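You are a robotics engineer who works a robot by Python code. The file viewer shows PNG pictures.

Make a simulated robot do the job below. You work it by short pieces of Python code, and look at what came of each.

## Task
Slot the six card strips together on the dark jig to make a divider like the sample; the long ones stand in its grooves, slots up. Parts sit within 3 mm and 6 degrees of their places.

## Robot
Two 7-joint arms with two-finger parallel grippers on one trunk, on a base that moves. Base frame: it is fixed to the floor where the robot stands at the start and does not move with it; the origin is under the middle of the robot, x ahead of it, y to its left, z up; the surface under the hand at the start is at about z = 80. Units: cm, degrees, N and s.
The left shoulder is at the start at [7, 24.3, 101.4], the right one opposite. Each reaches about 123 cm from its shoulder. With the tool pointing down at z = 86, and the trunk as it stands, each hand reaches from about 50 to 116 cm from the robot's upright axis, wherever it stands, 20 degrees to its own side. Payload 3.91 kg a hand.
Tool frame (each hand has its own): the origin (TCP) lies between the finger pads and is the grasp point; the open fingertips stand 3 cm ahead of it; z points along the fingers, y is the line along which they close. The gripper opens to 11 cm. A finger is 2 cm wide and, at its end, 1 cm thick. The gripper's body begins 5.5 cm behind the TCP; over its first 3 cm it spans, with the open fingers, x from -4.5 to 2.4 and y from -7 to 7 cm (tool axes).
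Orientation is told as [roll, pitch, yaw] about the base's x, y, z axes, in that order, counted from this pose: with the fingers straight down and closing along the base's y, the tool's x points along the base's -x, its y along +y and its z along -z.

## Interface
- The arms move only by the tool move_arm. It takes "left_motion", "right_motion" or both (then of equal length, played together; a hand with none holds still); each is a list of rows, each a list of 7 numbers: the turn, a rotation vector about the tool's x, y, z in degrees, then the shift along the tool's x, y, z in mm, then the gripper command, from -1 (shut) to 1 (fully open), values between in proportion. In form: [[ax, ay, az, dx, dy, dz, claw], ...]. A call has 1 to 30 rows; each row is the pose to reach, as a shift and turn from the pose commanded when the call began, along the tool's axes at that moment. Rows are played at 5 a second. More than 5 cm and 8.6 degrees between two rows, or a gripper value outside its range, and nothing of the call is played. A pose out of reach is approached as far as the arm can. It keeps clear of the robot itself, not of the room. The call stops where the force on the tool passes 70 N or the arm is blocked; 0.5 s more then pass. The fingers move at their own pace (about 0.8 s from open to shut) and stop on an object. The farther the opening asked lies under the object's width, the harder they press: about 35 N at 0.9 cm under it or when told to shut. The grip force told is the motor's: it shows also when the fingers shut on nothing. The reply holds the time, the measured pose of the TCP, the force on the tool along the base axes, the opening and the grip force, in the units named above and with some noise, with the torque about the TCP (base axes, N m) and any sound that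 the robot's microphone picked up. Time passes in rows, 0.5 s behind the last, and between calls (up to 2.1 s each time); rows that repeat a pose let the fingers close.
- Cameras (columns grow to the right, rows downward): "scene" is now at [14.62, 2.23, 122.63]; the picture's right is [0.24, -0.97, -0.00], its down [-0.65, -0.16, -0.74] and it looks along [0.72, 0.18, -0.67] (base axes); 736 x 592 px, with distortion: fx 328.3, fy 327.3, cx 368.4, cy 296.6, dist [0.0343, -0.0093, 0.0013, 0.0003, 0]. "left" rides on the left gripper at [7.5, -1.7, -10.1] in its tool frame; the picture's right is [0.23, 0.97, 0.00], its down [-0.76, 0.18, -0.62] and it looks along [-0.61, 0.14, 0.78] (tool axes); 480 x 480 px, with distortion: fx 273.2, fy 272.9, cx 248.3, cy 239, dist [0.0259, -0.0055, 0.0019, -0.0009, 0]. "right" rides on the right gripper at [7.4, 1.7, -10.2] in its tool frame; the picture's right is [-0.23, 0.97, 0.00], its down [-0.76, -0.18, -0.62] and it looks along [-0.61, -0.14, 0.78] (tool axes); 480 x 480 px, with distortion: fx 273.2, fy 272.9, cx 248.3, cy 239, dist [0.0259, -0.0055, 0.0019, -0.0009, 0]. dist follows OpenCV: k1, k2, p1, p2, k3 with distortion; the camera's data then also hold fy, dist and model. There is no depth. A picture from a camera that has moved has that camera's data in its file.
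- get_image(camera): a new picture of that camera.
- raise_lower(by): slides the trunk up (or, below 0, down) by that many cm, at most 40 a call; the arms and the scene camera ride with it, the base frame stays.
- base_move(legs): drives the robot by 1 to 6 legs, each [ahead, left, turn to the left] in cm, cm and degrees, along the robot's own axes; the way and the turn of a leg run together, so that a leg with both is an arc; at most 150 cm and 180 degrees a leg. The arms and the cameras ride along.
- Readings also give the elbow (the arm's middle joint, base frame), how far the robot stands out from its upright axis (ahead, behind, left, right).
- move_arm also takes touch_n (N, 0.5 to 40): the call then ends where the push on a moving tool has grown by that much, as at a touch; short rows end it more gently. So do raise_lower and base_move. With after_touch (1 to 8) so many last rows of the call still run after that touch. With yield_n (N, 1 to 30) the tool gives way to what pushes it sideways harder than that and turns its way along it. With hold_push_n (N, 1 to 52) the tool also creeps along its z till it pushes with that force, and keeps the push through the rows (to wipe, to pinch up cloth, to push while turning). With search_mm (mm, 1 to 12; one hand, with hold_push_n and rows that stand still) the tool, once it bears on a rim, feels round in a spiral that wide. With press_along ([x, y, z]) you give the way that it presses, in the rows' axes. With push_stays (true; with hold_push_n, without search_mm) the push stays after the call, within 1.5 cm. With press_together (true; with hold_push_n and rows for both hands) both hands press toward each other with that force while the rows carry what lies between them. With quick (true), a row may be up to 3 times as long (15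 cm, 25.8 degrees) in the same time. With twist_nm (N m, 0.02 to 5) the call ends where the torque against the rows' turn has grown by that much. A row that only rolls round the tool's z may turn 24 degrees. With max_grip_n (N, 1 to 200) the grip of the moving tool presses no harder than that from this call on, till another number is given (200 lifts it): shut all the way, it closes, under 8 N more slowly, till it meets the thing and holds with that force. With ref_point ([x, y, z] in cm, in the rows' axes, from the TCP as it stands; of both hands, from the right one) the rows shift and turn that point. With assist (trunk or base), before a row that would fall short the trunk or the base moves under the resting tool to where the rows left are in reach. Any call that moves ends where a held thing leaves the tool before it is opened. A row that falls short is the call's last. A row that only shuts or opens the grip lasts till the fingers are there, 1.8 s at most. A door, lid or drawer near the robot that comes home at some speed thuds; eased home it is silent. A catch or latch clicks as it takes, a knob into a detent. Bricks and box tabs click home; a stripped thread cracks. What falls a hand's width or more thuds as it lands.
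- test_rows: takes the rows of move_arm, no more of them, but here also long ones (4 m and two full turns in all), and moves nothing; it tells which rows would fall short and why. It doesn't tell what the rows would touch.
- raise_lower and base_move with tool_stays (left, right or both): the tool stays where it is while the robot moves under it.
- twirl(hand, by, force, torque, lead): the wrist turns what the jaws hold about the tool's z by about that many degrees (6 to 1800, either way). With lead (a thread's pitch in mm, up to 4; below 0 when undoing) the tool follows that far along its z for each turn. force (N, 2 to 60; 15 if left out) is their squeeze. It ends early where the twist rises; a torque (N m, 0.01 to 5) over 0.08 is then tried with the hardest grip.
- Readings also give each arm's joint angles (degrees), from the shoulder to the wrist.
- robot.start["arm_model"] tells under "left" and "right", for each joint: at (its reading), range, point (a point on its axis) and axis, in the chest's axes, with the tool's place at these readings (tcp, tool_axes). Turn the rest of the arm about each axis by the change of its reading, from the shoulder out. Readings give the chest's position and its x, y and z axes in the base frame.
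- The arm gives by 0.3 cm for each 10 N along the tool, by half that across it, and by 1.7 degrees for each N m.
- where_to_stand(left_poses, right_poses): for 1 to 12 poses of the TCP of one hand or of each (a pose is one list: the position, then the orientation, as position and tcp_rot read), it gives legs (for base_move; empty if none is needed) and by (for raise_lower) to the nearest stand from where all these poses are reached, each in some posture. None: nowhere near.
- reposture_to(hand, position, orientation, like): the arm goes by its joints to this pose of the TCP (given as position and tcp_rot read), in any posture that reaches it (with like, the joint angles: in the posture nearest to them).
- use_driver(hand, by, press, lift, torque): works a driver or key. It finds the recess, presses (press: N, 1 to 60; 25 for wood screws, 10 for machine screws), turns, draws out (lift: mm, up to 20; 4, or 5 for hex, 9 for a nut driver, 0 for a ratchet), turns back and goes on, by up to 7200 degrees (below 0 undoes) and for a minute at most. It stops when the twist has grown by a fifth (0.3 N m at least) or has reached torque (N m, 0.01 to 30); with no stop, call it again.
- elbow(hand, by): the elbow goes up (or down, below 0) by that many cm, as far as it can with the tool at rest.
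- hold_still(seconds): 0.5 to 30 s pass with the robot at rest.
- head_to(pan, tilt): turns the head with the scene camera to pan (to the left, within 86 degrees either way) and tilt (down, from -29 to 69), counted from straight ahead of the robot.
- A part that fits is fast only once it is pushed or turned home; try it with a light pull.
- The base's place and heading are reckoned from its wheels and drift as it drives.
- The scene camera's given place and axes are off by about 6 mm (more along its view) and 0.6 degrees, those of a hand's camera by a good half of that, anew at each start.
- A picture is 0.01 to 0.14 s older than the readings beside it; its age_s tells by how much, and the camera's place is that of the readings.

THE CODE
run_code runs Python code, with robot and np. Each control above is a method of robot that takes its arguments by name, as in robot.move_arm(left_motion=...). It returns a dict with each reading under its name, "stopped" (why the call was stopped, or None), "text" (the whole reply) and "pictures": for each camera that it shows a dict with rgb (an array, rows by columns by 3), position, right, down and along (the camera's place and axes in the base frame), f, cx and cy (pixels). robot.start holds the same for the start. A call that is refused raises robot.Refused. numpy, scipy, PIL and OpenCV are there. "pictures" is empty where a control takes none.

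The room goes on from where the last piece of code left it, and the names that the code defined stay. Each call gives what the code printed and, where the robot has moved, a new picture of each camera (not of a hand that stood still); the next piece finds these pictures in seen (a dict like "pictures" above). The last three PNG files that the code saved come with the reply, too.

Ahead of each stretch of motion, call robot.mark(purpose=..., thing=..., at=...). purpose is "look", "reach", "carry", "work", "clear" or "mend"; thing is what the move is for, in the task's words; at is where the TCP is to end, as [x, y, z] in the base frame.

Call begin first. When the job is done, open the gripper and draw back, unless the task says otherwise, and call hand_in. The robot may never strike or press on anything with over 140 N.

Request:
begin()

```text
The code runs in /workdir/runs/start0.
t: 0.0
left_position: [69.72, 41.59, 105.15]
left_tcp_rot: [0.0, 0.0, 0.0]
left_contact_force: [-0.4, 1.0, -0.9]
left_ft_torque: [0.0, -0.01, 0.02]
left_gripper_width: 11.0
left_grip_force: 0.1
left_joint angles: [89.6, 62.8, -62.9, 106.6, 97.6, -115.3, 45.4]
left_elbow: [34.81, 71.1, 102.62]
right_position: [51.22, -17.71, 106.17]
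right_tcp_rot: [-0.1, 0.1, 0.0]
right_contact_force: [-0.3, 0.3, -1.1]
right_ft_torque: [0.0, 0.01, 0.0]
right_gripper_width: 11.0
right_grip_force: 0.0
right_joint angles: [89.3, 47.8, -55.7, 131.1, -67.1, 115.1, -91.8]
right_elbow: [46.04, -62.39, 103.26]
trunk travel left (down, up): [-45.9, 48.1]
robot x, y, heading: [-0.05, -0.23, 0.0]
stands out: [76.4, 27.0, 80.3, 71.5]
chest position: [0.84, 0.14, 101.34]
chest axes: [[1.0, 0.0, -0.0084], [0.0, 1.0, -0.0012], [0.0084, 0.0012, 1.0]]
head pan, tilt: [13.6, 41.5]
at 0 s; pictures: scene, right, left
```

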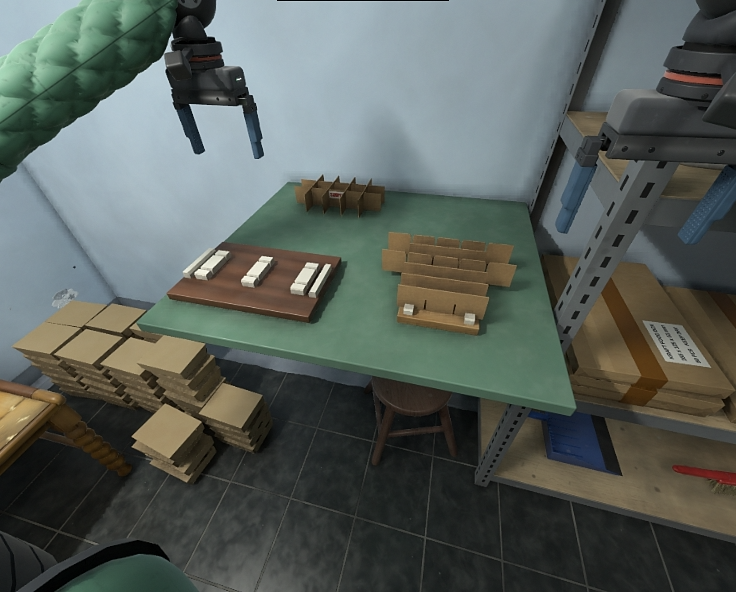

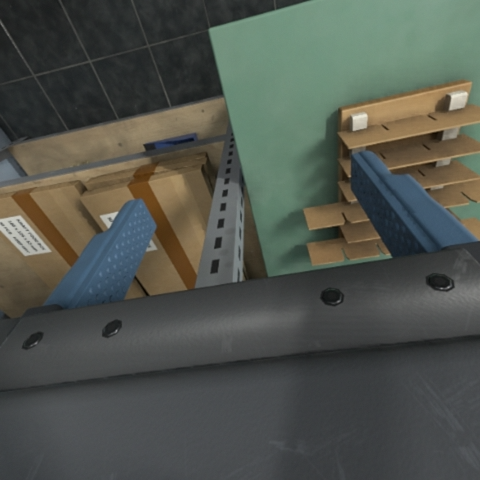

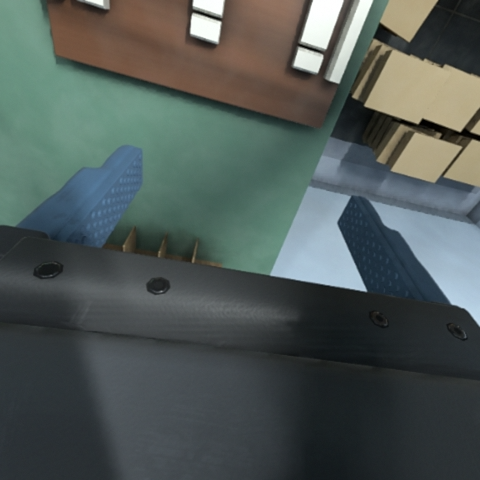

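```python
import cv2, json
from PIL import Image
print(robot.start.keys())
for k,v in robot.start['pictures'].items():
    print(k,{a:(b if a!='rgb' else b.shape) for a,b in v.items()})
print(robot.start['arm_model'])
print([m for m in dir(robot) if not m.startswith('_')])
def crop(p,box,s,name):
    im=Image.fromarray(p['rgb'] if isinstance(p,dict) else p).crop(box)
    im=im.resize((int(im.width*s),int(im.height*s)),Image.BICUBIC); im.save(name)
S=robot.start['pictures']['scene']
crop(S,(160,220,360,340),6,'a.png')
crop(S,(365,215,535,345),7,'b.png')
crop(S,(280,160,400,230),9,'c.png')
```

```text
dict_keys(['stopped', 'text', 't', 'left_position', 'left_tcp_rot', 'left_contact_force', 'left_ft_torque', 'left_gripper_width', 'left_grip_force', 'left_joint angles', 'left_elbow', 'right_position', 'right_tcp_rot', 'right_contact_force', 'right_ft_torque', 'right_gripper_width', 'right_grip_force', 'right_joint angles', 'right_elbow', 'trunk travel left (down, up)', 'robot x, y, heading', 'stands out', 'chest position', 'chest axes', 'head pan, tilt', 'pictures', 'arm_model'])
scene {'position': array([ 14.62,   2.23, 122.63]), 'right': array([ 2.351e-01, -9.720e-01, -8.000e-04]), 'down': array([-0.6502, -0.1567, -0.7434]), 'along': array([ 0.7225,  0.1753, -0.6688]), 'f': 328.3, 'cx': 368.4, 'cy': 296.6, 'fy': 327.3, 'dist': array([ 0.0343, -0.0093,  0.0013,  0.0003,  0.    ]), 'model': 'radial', 'age_s': 0.041, 'rgb': (592, 736, 3)}
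right {'position': array([ 43.87, -15.92, 116.39]), 'right': array([ 0.2271,  0.9738, -0.0011]), 'down': array([ 0.7626, -0.1772,  0.622 ]), 'along': array([ 0.6056, -0.1422, -0.783 ]), 'f': 273.2, 'cx': 248.3, 'cy': 239.0, 'fy': 272.9, 'dist': array([ 0.0259, -0.0055,  0.0019, -0.0009,  0.    ]), 'model': 'radial', 'age_s': 0.052, 'rgb': (480, 480, 3)}
left {'position': array([ 62.24,  39.75, 115.18]), 'right': array([-2.261e-01,  9.741e-01,  6.000e-04]), 'down': array([0.7621, 0.1765, 0.6229]), 'along': array([ 0.6067,  0.1413, -0.7823]), 'f': 273.2, 'cx': 248.3, 'cy': 239.0, 'fy': 272.9, 'dist': array([ 0.0259, -0.0055,  0.0019, -0.0009,  0.    ]), 'model': 'radial', 'age_s': 0.042, 'rgb': (480, 480, 3)}
{'left': {'at': [89.56, 62.81, -62.92, 106.6, 97.6, -115.28, 45.41], 'range': [[-66.0, 170.0], [-23.0, 147.0], [-147.0, 147.0], [2.0, 144.0], [-164.0, 164.0], [-115.0, 115.0], [-172.0, 172.0]], 'point': [[6.14, 15.46, 0.14], [6.14, 24.13, 0.16], [13.56, 38.56, 0.18], [33.79, 70.72, 1.92], [46.29, 63.15, 9.37], [67.61, 41.27, 24.17], [67.7, 41.28, 18.67]], 'axis': [[0.0, -1.0, -0.0012], [-0.0007, -0.0012, 1.0], [-0.457, -0.8895, -0.0014], [0.4055, -0.2069, -0.8904], [-0.6281, 0.6446, -0.4359], [-0.7119, -0.7022, -0.0126], [-0.0159, -0.0018, 0.9999]], 'slides': [False, False, False, False, False, False, False], 'tcp': [67.92, 41.3, 5.17], 'tool_axes': [[-0.9999, -0.0002, -0.0159], [-0.0002, 1.0, 0.0018], [0.0159, 0.0018, -0.9999]]}, 'right': {'at': [89.35, 47.83, -55.71, 131.08, -67.05, 115.1, -91.79], 'range': [[-66.0, 170.0], [-23.0, 147.0], [-147.0, 147.0], [2.0, 144.0], [-164.0, 164.0], [-115.0, 115.0], [-172.0, 172.0]], 'point': [[6.14, -15.71, 0.11], [6.14, -24.37, 0.1], [17.04, -36.4, 0.05], [44.73, -62.4, 2.03], [48.45, -48.67, 10.19], [49.19, -17.96, 24.64], [49.27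, -17.96, 19.14]], 'axis': [[0.0, -1.0, -0.0012], [-0.003, 0.0012, -1.0], [0.6713, -0.7412, -0.0029], [-0.4151, -0.3792, 0.827], [0.0217, 0.9046, 0.4257], [-0.9994, 0.0314, -0.0158], [0.0158, 0.0012, -0.9999]], 'slides': [False, False, False, False, False, False, False], 'tcp': [49.49, -17.94, 5.64], 'tool_axes': [[-0.9999, 0.0001, -0.0158], [0.0001, 1.0, 0.0012], [0.0158, 0.0012, -0.9999]]}}
['Refused', 'start']
at 0 s; pictures: a.png, b.png, c.png
```

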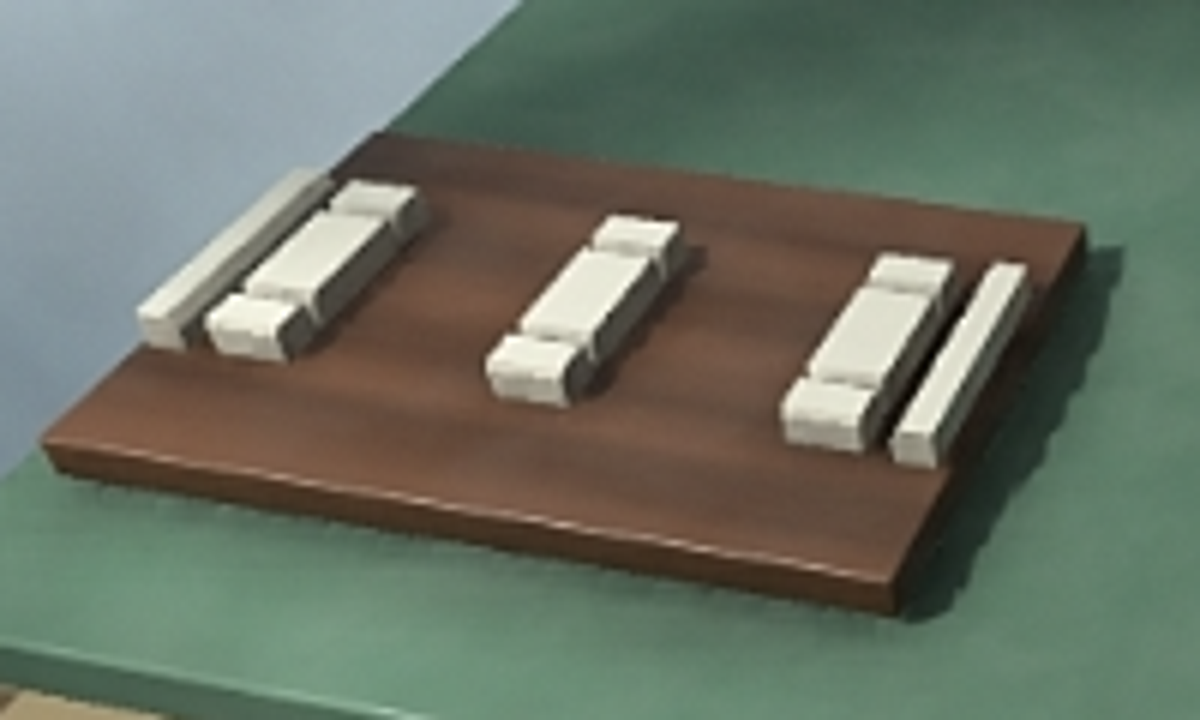

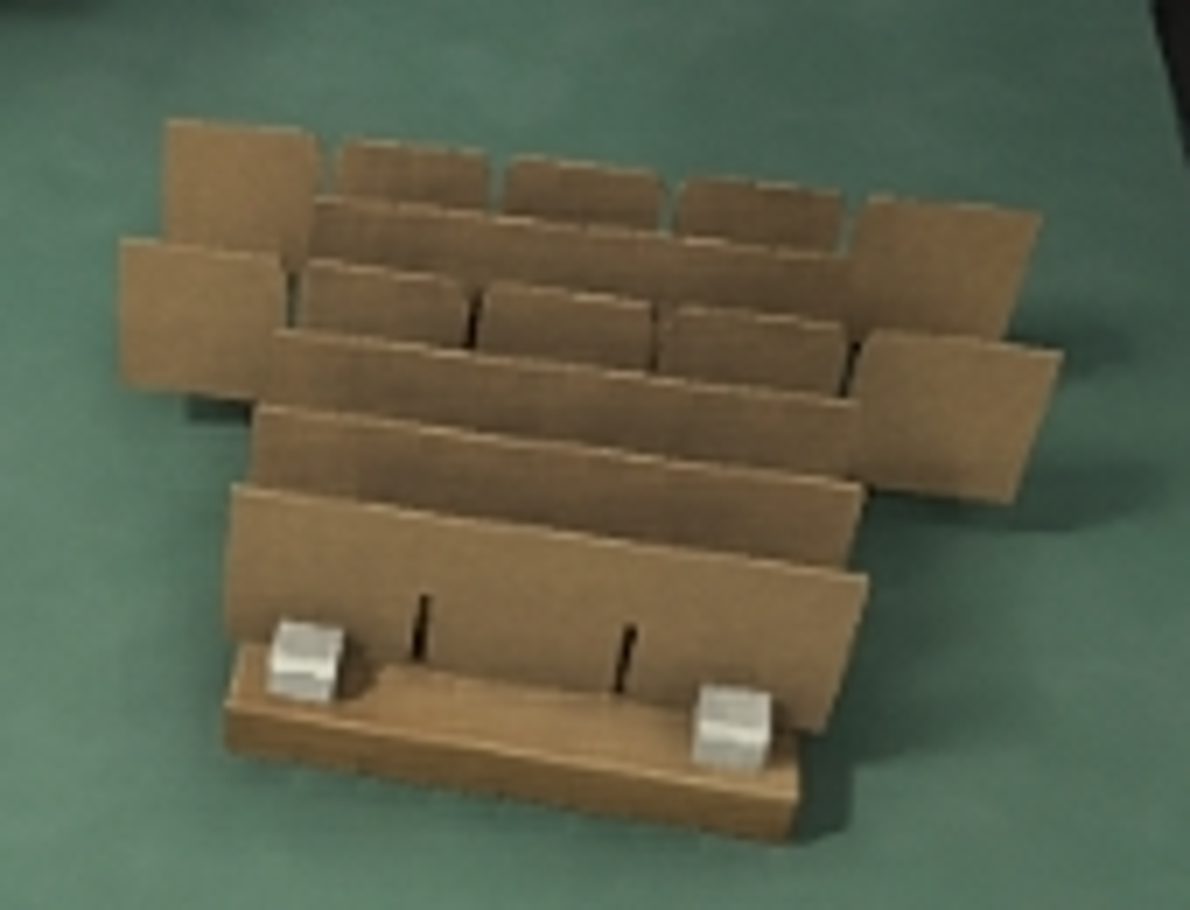

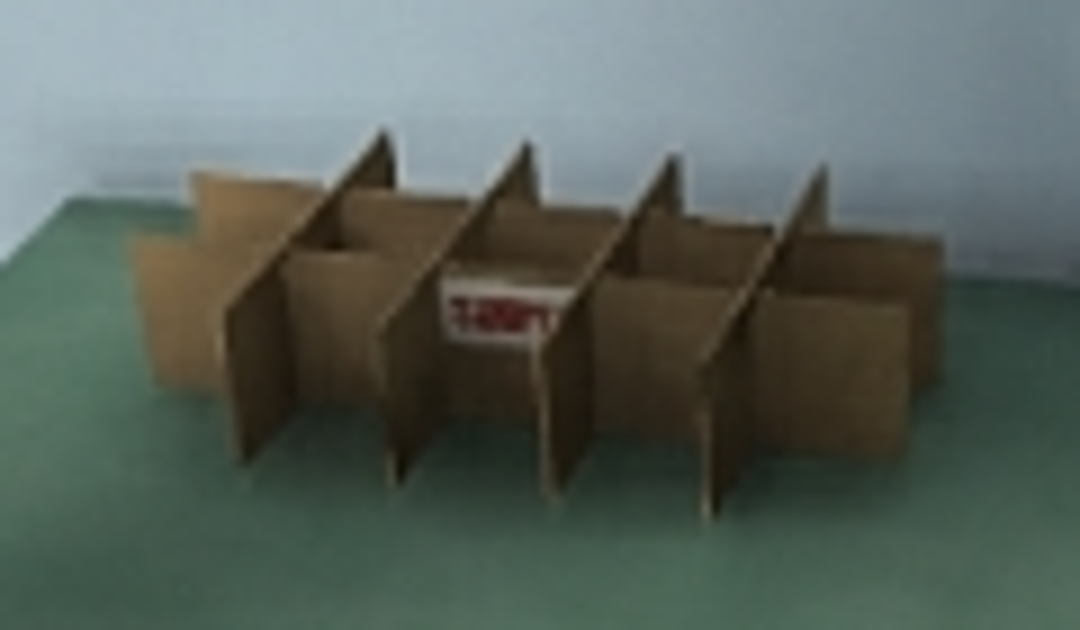

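```python
R0=robot.start['pictures']['right']; L0=robot.start['pictures']['left']
def avg(cam,n=8):
    ps=[robot.get_image(camera=cam) for i in range(n)]
    ps=[(p['pictures'][cam] if 'pictures' in p else p) for p in ps]
    q=dict(ps[0]); q['rgb']=np.mean([p['rgb'].astype(float) for p in ps],0).round().astype(np.uint8)
    for k in ['position','right','down','along']:
        q[k]=np.mean([p[k] for p in ps],0)
    return q,ps
S,ps=avg('scene')
print([p['position'] for p in ps])
R0,ps=avg('right'); print([p['position'] for p in ps],[p['along'] for p in ps])
L0,_=avg('left')
crop(R0,(280,60,480,290),5,'a.png')
crop(L0,(30,0,400,150),4,'b.png')
crop(S,(160,220,360,340),7,'c.png')
```

```text
[array([ 14.62,   2.23, 122.63]), array([ 14.62,   2.23, 122.63]), array([ 14.62,   2.23, 122.63]), array([ 14.62,   2.23, 122.63]), array([ 14.62,   2.23, 122.63]), array([ 14.62,   2.23, 122.63]), array([ 14.62,   2.23, 122.63]), array([ 14.62,   2.23, 122.63])]
[array([ 43.87, -15.92, 116.39]), array([ 43.87, -15.92, 116.39]), array([ 43.87, -15.92, 116.39]), array([ 43.87, -15.92, 116.39]), array([ 43.87, -15.92, 116.39]), array([ 43.87, -15.92, 116.39]), array([ 43.87, -15.92, 116.39]), array([ 43.87, -15.92, 116.39])] [array([ 0.6056, -0.1422, -0.783 ]), array([ 0.6056, -0.1422, -0.783 ]), array([ 0.6056, -0.1422, -0.783 ]), array([ 0.6056, -0.1422, -0.783 ]), array([ 0.6056, -0.1422, -0.783 ]), array([ 0.6056, -0.1422, -0.783 ]), array([ 0.6056, -0.1422, -0.783 ]), array([ 0.6056, -0.1422, -0.783 ])]
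at 0 s; pictures: a.png, b.png, c.png
```

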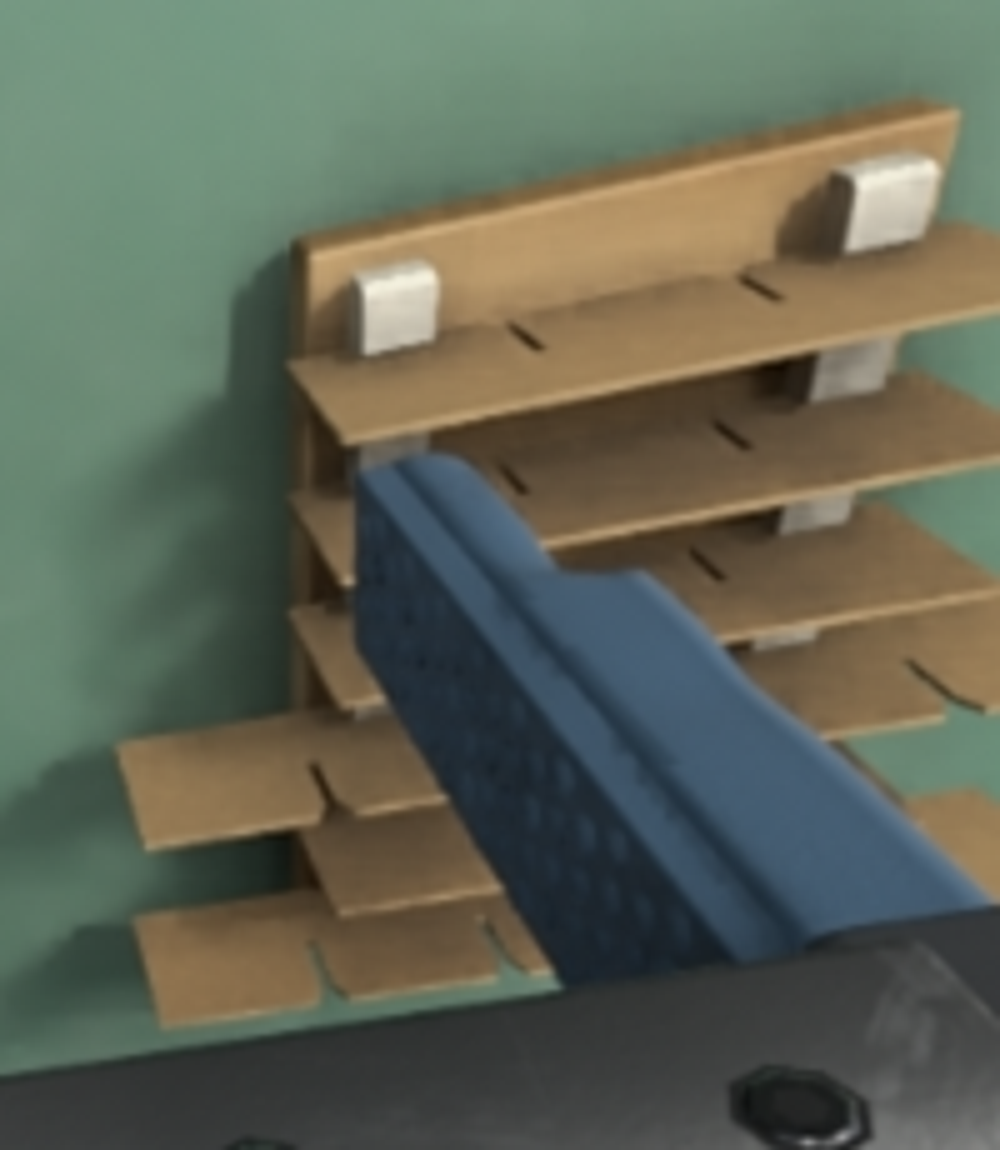

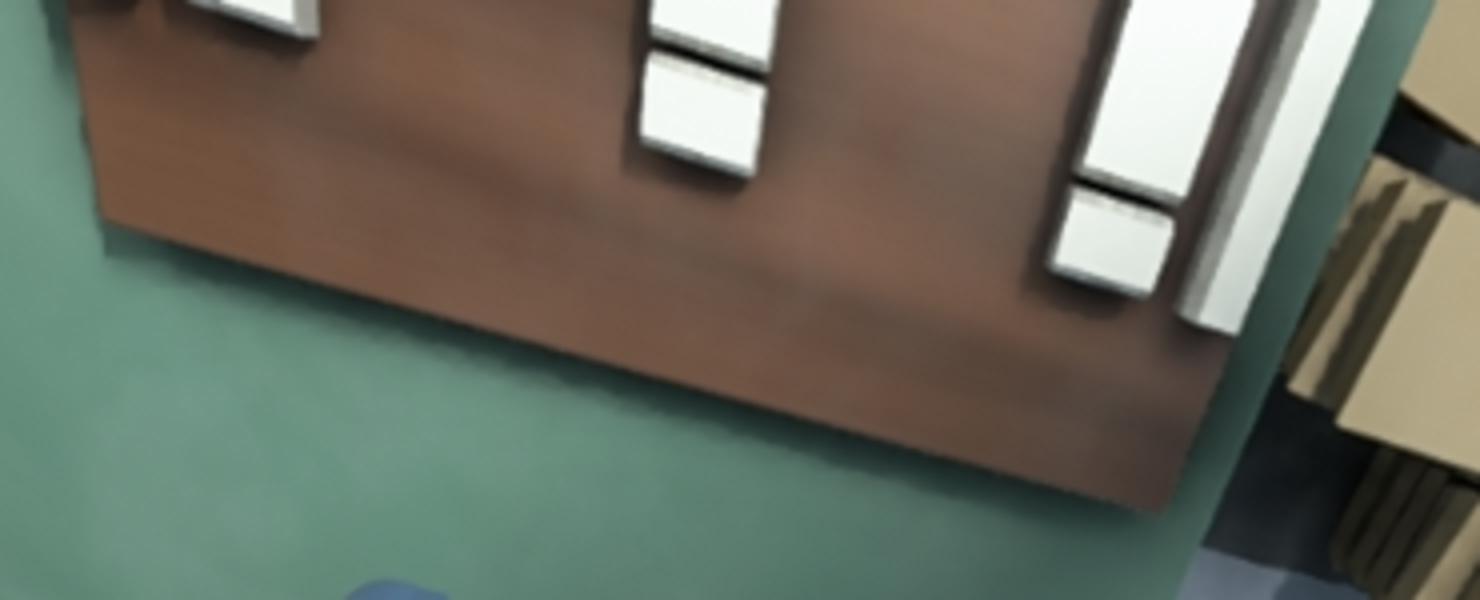

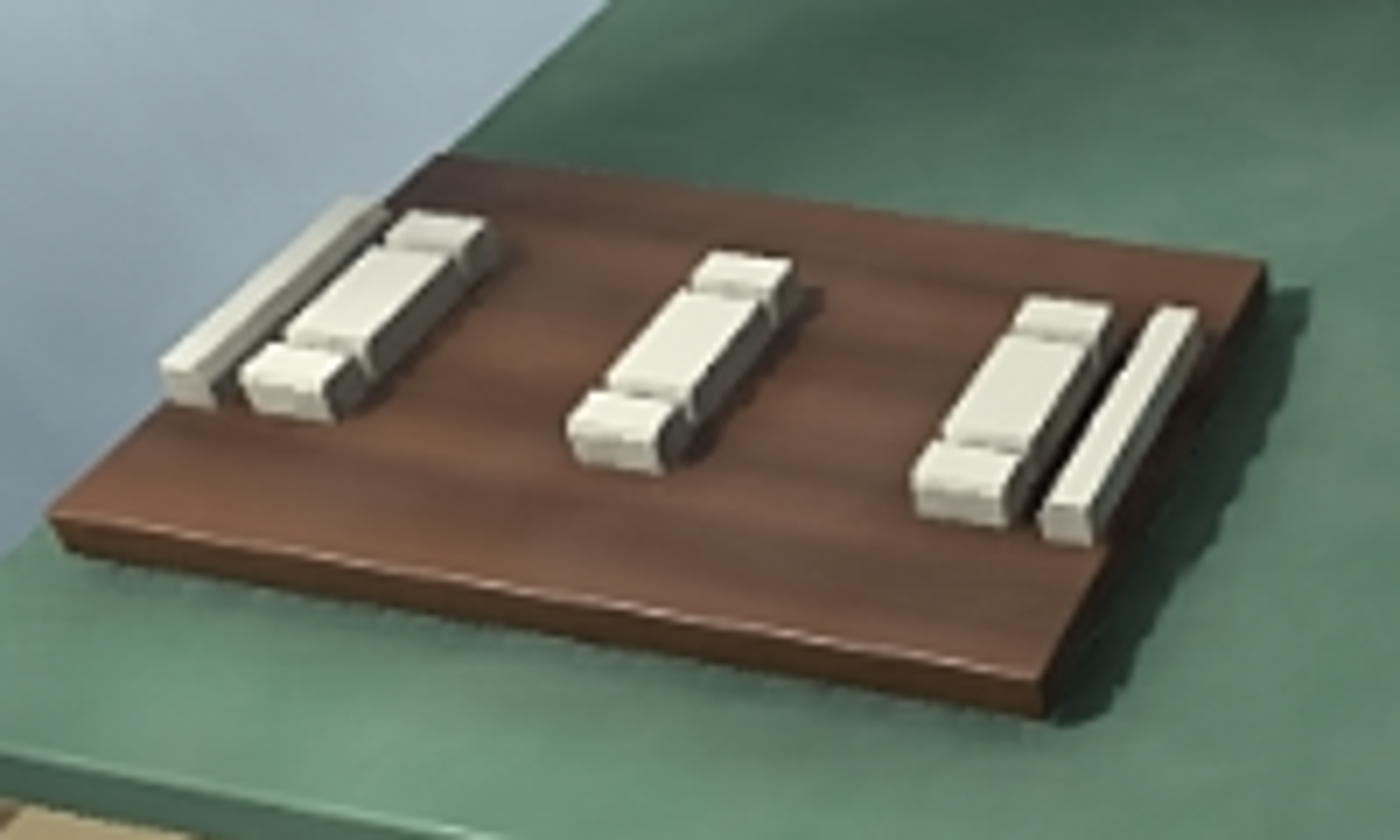

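```python
def K(p): return np.array([[p['f'],0,p['cx']],[0,p['fy'],p['cy']],[0,0,1.]])
def Rm(p):
    M=np.array([p['right'],p['down'],p['along']]).T
    u,s,vt=np.linalg.svd(M); return u@vt
def ray(p,uv):
    n=cv2.undistortPoints(np.array([[uv]],float),K(p),np.array(p['dist']))[0,0]
    d=Rm(p)@np.array([n[0],n[1],1]); return np.array(p['position'],float),d/np.linalg.norm(d)
def onz(p,uv,z):
    o,d=ray(p,uv); return o+d*(z-o[2])/d[2]
def proj(p,X):
    X=np.atleast_2d(X).astype(float); c=(X-p['position'])@Rm(p)
    return cv2.projectPoints(c,np.zeros(3),np.zeros(3),K(p),np.array(p['dist']))[0][:,0]
def tri(*obs):
    A=np.zeros((3,3));b=np.zeros(3)
    for p,uv in obs:
        o,d=ray(p,uv);M=np.eye(3)-np.outer(d,d);A+=M;b+=M@o
    X=np.linalg.solve(A,b)
    return X,[np.round(proj(p,X)[0]-uv,1) for p,uv in obs]
def c2p(box,s): return lambda x,y:np.array([box[0]+(x+.5)/s-.5,box[1]+(y+.5)/s-.5])
np.set_printoptions(precision=2,suppress=True,linewidth=150)
sj=c2p((160,220),7); sr=c2p((365,215),7); rr=c2p((280,60),5); lj=c2p((30,0),4)
print('rack')
for n,a,b in [('s1 top right',(867,577),(345,443)),('s1 bot right',(825,733),(290,365)),('s2 tr',(864,486),(342,586)),('s3 tr',(860,402),(342,709)),('L1 tr',(1062,352),(147,849)),('L1 br',(1013,502),(118,747)),('s4 tr',(853,259),(340,915)),('L2 tr',(1041,215),(165,1027)),('base near right top',(800,797),(308,255)),('base near left top',(226,706),(958,112)),('slot r top',(630,627),(541,349)),('slot l top',(425,595),(780,299))]:
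    print(n,*tri((S,sr(*a)),(R0,rr(*b))))
print('jig')
for n,a,b in [('far right',(1268,262),(103,215)),('far left',(437,153),(1160,515)),('mid blk far right top',(792,258),(641,135)),('mid blk far left top',(711,251),(754,168)),('left blk far r',(486,217),(1050,260)),('left blk far l',(409,210),(1152,289))]:
    print(n,*tri((S,sj(*a)),(L0,lj(*b))))
print('table corner',tri((S,(576,408)),(R0,(209,29))))
```

```text
rack
s1 top right [57.06 -7.5  87.07] [array([1.7, 1.9]), array([3.3, 1.8])]
s1 bot right [56.8  -7.56 82.34] [array([1.3, 1.4]), array([2.2, 1.2])]
s2 tr [60.57 -7.54 86.94] [array([1.5, 1.9]), array([3. , 1.8])]
s3 tr [64.04 -7.54 86.86] [array([1.4, 1.9]), array([2.8, 1.8])]
L1 tr [ 67.32 -12.63  86.9 ] [array([1.7, 2. ]), array([2.9, 1.9])]
L1 br [ 66.96 -12.67  82.22] [array([1.5, 1.6]), array([2.4, 1.4])]
s4 tr [71.19 -7.57 86.47] [array([1. , 1.7]), array([2.2, 1.7])]
L2 tr [ 74.52 -12.73  86.51] [array([1.3, 1.8]), array([2.3, 1.8])]
base near right top [54.41 -7.03 82.36] [array([1.7, 1.8]), array([3. , 1.5])]
base near left top [54.79  6.78 81.88] [array([0.6, 1. ]), array([1.8, 0.9])]
slot r top [56.95 -2.58 84.55] [array([1.2, 1.6]), array([2.7, 1.5])]
slot l top [57.04  2.37 84.5 ] [array([0.9, 1.4]), array([2.3, 1.3])]
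jig
far right [69.3  21.65 82.03] [array([-0.4,  0.3]), array([-0.9,  0.6])]
far left [70.11 50.42 81.16] [array([ 0.2, -0. ]), array([ 0.3, -0.1])]
mid blk far right top [64.46 34.7  83.36] [array([-0.3,  0.1]), array([-0.6,  0.4])]
mid blk far left top [64.47 37.33 83.18] [array([-0.2,  0.1]), array([-0.4,  0.3])]
left blk far r [64.6  44.77 83.13] [array([-0.1,  0. ]), array([-0.1,  0.1])]
left blk far l [64.65 47.48 82.92] [array([-0.2,  0. ]), array([-0.4,  0.2])]
table corner (array([ 43.79, -19.71,  81.35]), [array([2.4, 1.3]), array([2.9, 1.1])])
at 0 s; pictures: none, as the robot has not moved
```

```python
from scipy.spatial.transform import Rotation as Rot
from scipy.optimize import least_squares
from scipy.ndimage import map_coordinates, gaussian_filter
from scipy.interpolate import CubicSpline, PchipInterpolator
D0=np.diag([-1.,1,-1])
def Rt(rpy): return Rot.from_euler('xyz',rpy,degrees=True).as_matrix()@D0
def claw(w): return float(np.clip(w/5.5-1,-1,1))
cmd={'p':np.array(robot.start['left_position'],float),'rpy':np.zeros(3),'w':11.0}
def rows_for(poses):
    R0_=Rt(cmd['rpy']);out=[]
    for p,rpy,w in poses:
        rv=Rot.from_matrix(R0_.T@Rt(rpy)).as_rotvec(degrees=True)
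        out.append([*map(float,rv),*map(float,10*R0_.T@(np.array(p)-cmd['p'])),claw(w)])
    return out
g=robot.get_image(camera='left'); print(g.keys()); print(g.get('text'))
Y=lambda a:[0,0,a]
t=robot.test_rows(left_motion=rows_for([((67.5,7,101),Y(-90),6),((67.5,0,92),Y(-90),2),((67.5,0,87.5),Y(-90),2),((67.5,0,95),Y(-90),2),((62.7,36,93),Y(-90),2),((57.7,36,87.5),Y(-90),2),((57.7,36,94),Y(-90),2),((57,0,95),Y(-90),2),((57,0,87.5),Y(-90),2),((57,0,95),Y(-90),2),((60,28,95),Y(0),2),((60,28,87.5),Y(0),2),((60,44,95),Y(0),2)]))
print(t['text'])
```

```text
dict_keys(['stopped', 'text', 'taken', 'pictures'])
taken
every row is in reach
at 0 s; pictures: scene
```

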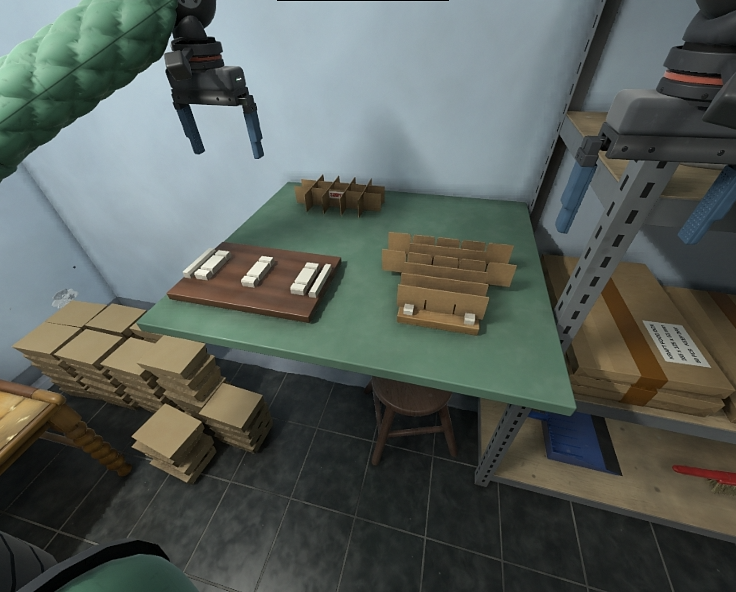

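```python
LOG=[]
def path(wps,vmax=3.5,wmax=7.5,nmin=3):
    """wps: list of (p,rpy,w); smooth path from cmd"""
    Q=np.array([[*cmd['p'],*cmd['rpy'],cmd['w']]]+[[*p,*r,w] for p,r,w in wps],float)
    d=np.maximum(np.linalg.norm(np.diff(Q[:,:3],axis=0),axis=1)/vmax,np.linalg.norm(np.diff(Q[:,3:6],axis=0),axis=1)/wmax)
    d=np.maximum(d,1e-3); s=np.r_[0,np.cumsum(d)]
    f=PchipInterpolator(s,Q); u=np.linspace(0,s[-1],600); F=f(u)
    dd=np.maximum(np.linalg.norm(np.diff(F[:,:3],axis=0),axis=1)/vmax,np.linalg.norm(np.diff(F[:,3:6],axis=0),axis=1)/wmax)+1e-9
    L=np.r_[0,np.cumsum(dd)]
    n=min(30,max(nmin,int(np.ceil(L[-1]+3))))
    k=np.arange(n)+.5; v=np.minimum(1,np.minimum(k,n-k)/3.); c=np.cumsum(v)/v.sum()*L[-1]
    F=f(np.interp(c,L,u))
    return [(q[:3],q[3:6],q[6]) for q in F]
def show(r):
    print('t',r['t'],'stop',r['stopped'],'| p',r['left_position'],'rot',r['left_tcp_rot'],'F',r['left_contact_force'],'T',r['left_ft_torque'],'w',r['left_gripper_width'],'g',r['left_grip_force'],'| cmd',cmd['p'],cmd['rpy'])
    for l in r['text'].split('\n'):
        if not any(l.startswith(a) for a in ['t:','left_pos','left_tcp','left_contact_force:','left_ft','left_grip','left_elbow','right_','trunk','robot x','stands','chest','head']): print('   ',l)
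def play(poses,**kw):
    r=robot.move_arm(left_motion=rows_for(poses),**kw)
    p,rpy,w=poses[-1]
    cmd['p']=np.array(p,float);cmd['rpy']=np.array(rpy,float);cmd['w']=float(w)
    if r['stopped']: cmd['p']=np.array(r['left_position'],float)
    LOG.append((dict(cmd),r)); show(r); return r
def go(wps,vmax=3.5,wmax=7.5,nmin=3,**kw): return play(path(wps,vmax,wmax,nmin),**kw)
robot.mark(purpose='reach',thing='first long card strip',at=[67.5,7,101])
r=go([((67.5,7,101),Y(-90),5)])
print(r['text'])
L1,_=avg('left'); S1,_=avg('scene')
crop(L1,(0,0,480,300),3,'a.png')
print({k:v for k,v in L1.items() if k!='rgb'})
```

```text
t 4.2 stop None | p [67.22, 6.75, 101.17] rot [-0.2, -0.2, -89.8] F [-0.4, 0.4, -0.4] T [0.0, -0.01, -0.01] w 4.96 g 0.1 | cmd [ 67.5   7.  101. ] [  0.   0. -90.]
    left_joint angles: [98.8, 36.5, -78.7, 111.6, 102.7, -102.3, -12.7]
    left joints allow a turn about the tool's z of: [160.0, -190.0]
t: 4.2
left_position: [67.22, 6.75, 101.17]
left_tcp_rot: [-0.2, -0.2, -89.8]
left_contact_force: [-0.4, 0.4, -0.4]
left_ft_torque: [0.0, -0.01, -0.01]
left_gripper_width: 4.96
left_grip_force: 0.1
left_joint angles: [98.8, 36.5, -78.7, 111.6, 102.7, -102.3, -12.7]
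left_elbow: [52.11, 53.49, 109.29]
right_position: [51.42, -17.79, 106.02]
right_tcp_rot: [0.0, 0.1, 0.0]
right_contact_force: [-0.3, -0.3, -0.1]
right_ft_torque: [0.02, 0.0, -0.01]
right_gripper_width: 11.0
right_grip_force: 0.2
right_joint angles: [89.4, 47.8, -55.7, 131.2, -67.0, 115.1, -91.7]
right_elbow: [45.34, -62.11, 102.97]
left joints allow a turn about the tool's z of: [160.0, -190.0]
trunk travel left (down, up): [-45.9, 48.1]
robot x, y, heading: [-0.05, -0.23, 0.0]
stands out: [72.9, 27.0, 61.8, 71.7]
chest position: [0.91, -0.18, 101.42]
chest axes: [[1.0, -0.0001, -0.0093], [0.0001, 1.0, 0.0008], [0.0093, -0.0008, 1.0]]
head pan, tilt: [13.6, 41.5]
{'position': array([ 65.45,  14.15, 111.28]), 'right': array([ 0.97,  0.23, -0.  ]), 'down': array([ 0.18, -0.76,  0.62]), 'along': array([ 0.14, -0.61, -0.78]), 'f': 273.2, 'cx': 248.3, 'cy': 239.0, 'fy': 272.9, 'dist': array([ 0.03, -0.01,  0.  , -0.  ,  0.  ]), 'model': 'radial', 'age_s': 0.055}
at 4 s; pictures: scene, left, a.png
```

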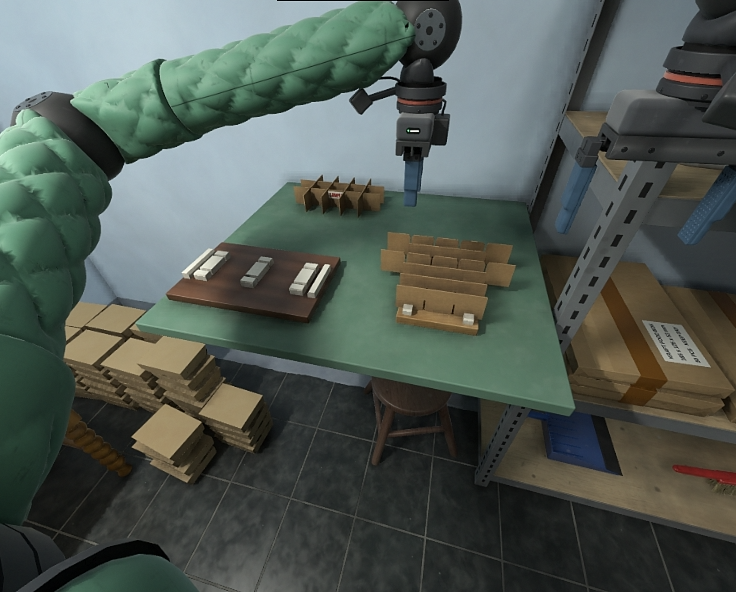

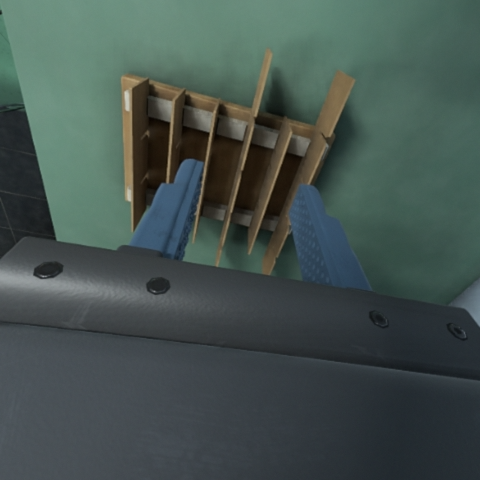

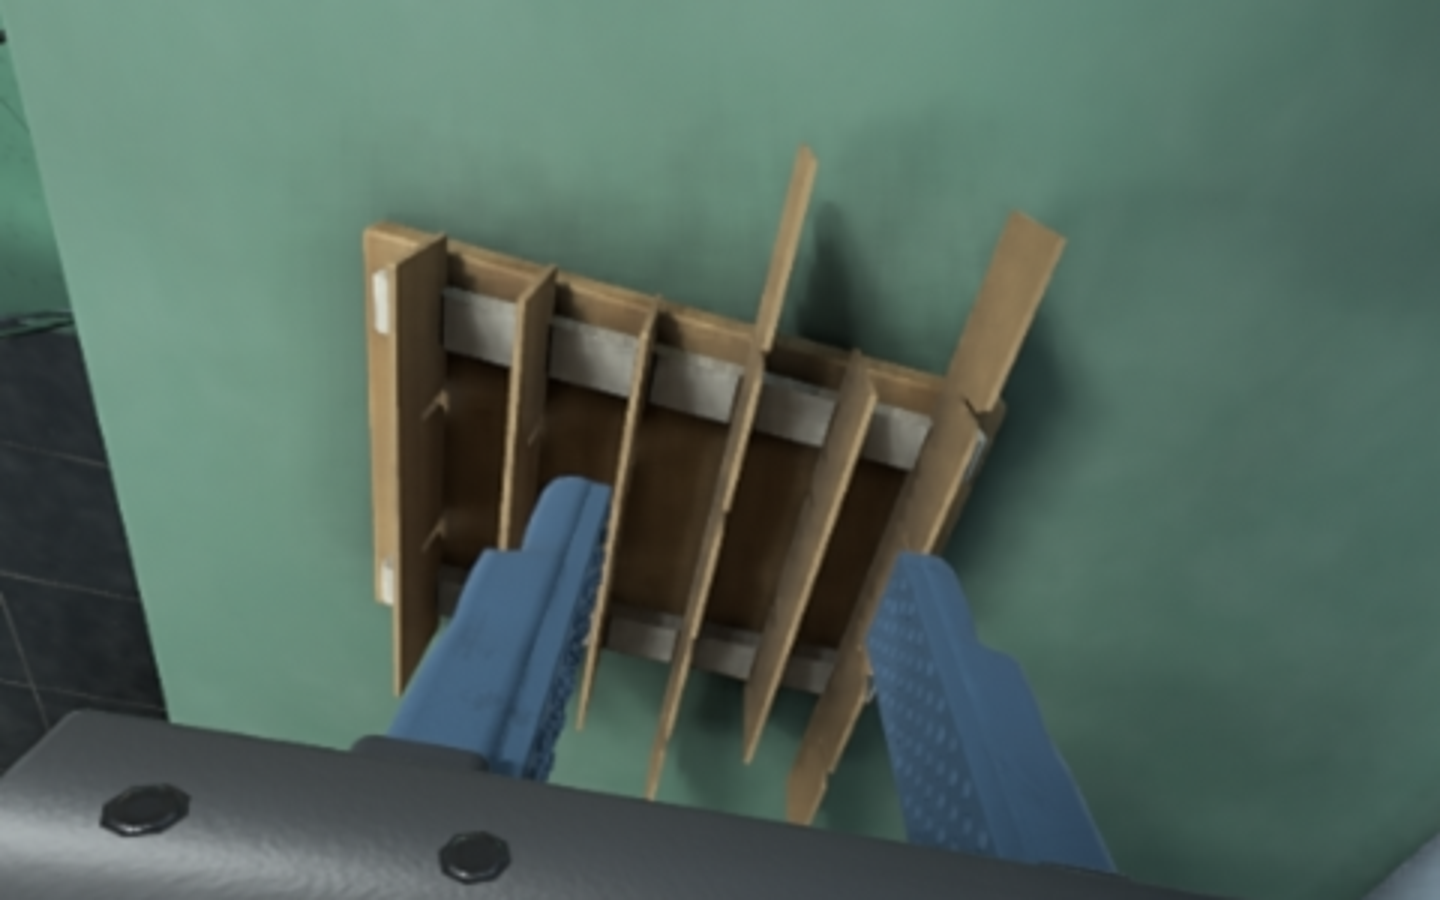

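```python
crop(L1,(110,40,240,170),9,'a.png')
crop(L1,(235,40,365,170),9,'b.png')
crop(L1,(115,170,305,285),8,'c.png')
np.set_printoptions(precision=3,suppress=True,linewidth=170)
for P,r in [(L0,robot.start),(L1,LOG[0][1])]:
    Rr=Rt(r['left_tcp_rot']); print(Rr.T@(P['position']-r['left_position']), (Rr.T@Rm(P)).T.ravel())
print(LOG[0][1]['pictures'].keys(), [LOG[0][1]['pictures'][k]['position'] for k in LOG[0][1]['pictures']], seen['left']['position'],L1['position'],S1['position'])
```

```text
[  7.48  -1.84 -10.03] [ 0.226  0.974 -0.001 -0.762  0.177 -0.623 -0.607  0.141  0.782]
[  7.371  -1.78  -10.13 ] [ 0.228  0.974  0.    -0.762  0.178 -0.623 -0.606  0.142  0.782]
dict_keys([]) [] [ 65.45  14.15 111.28] [ 65.45  14.15 111.28] [ 14.72   1.97 122.69]
at 4 s; pictures: a.png, b.png, c.png
```

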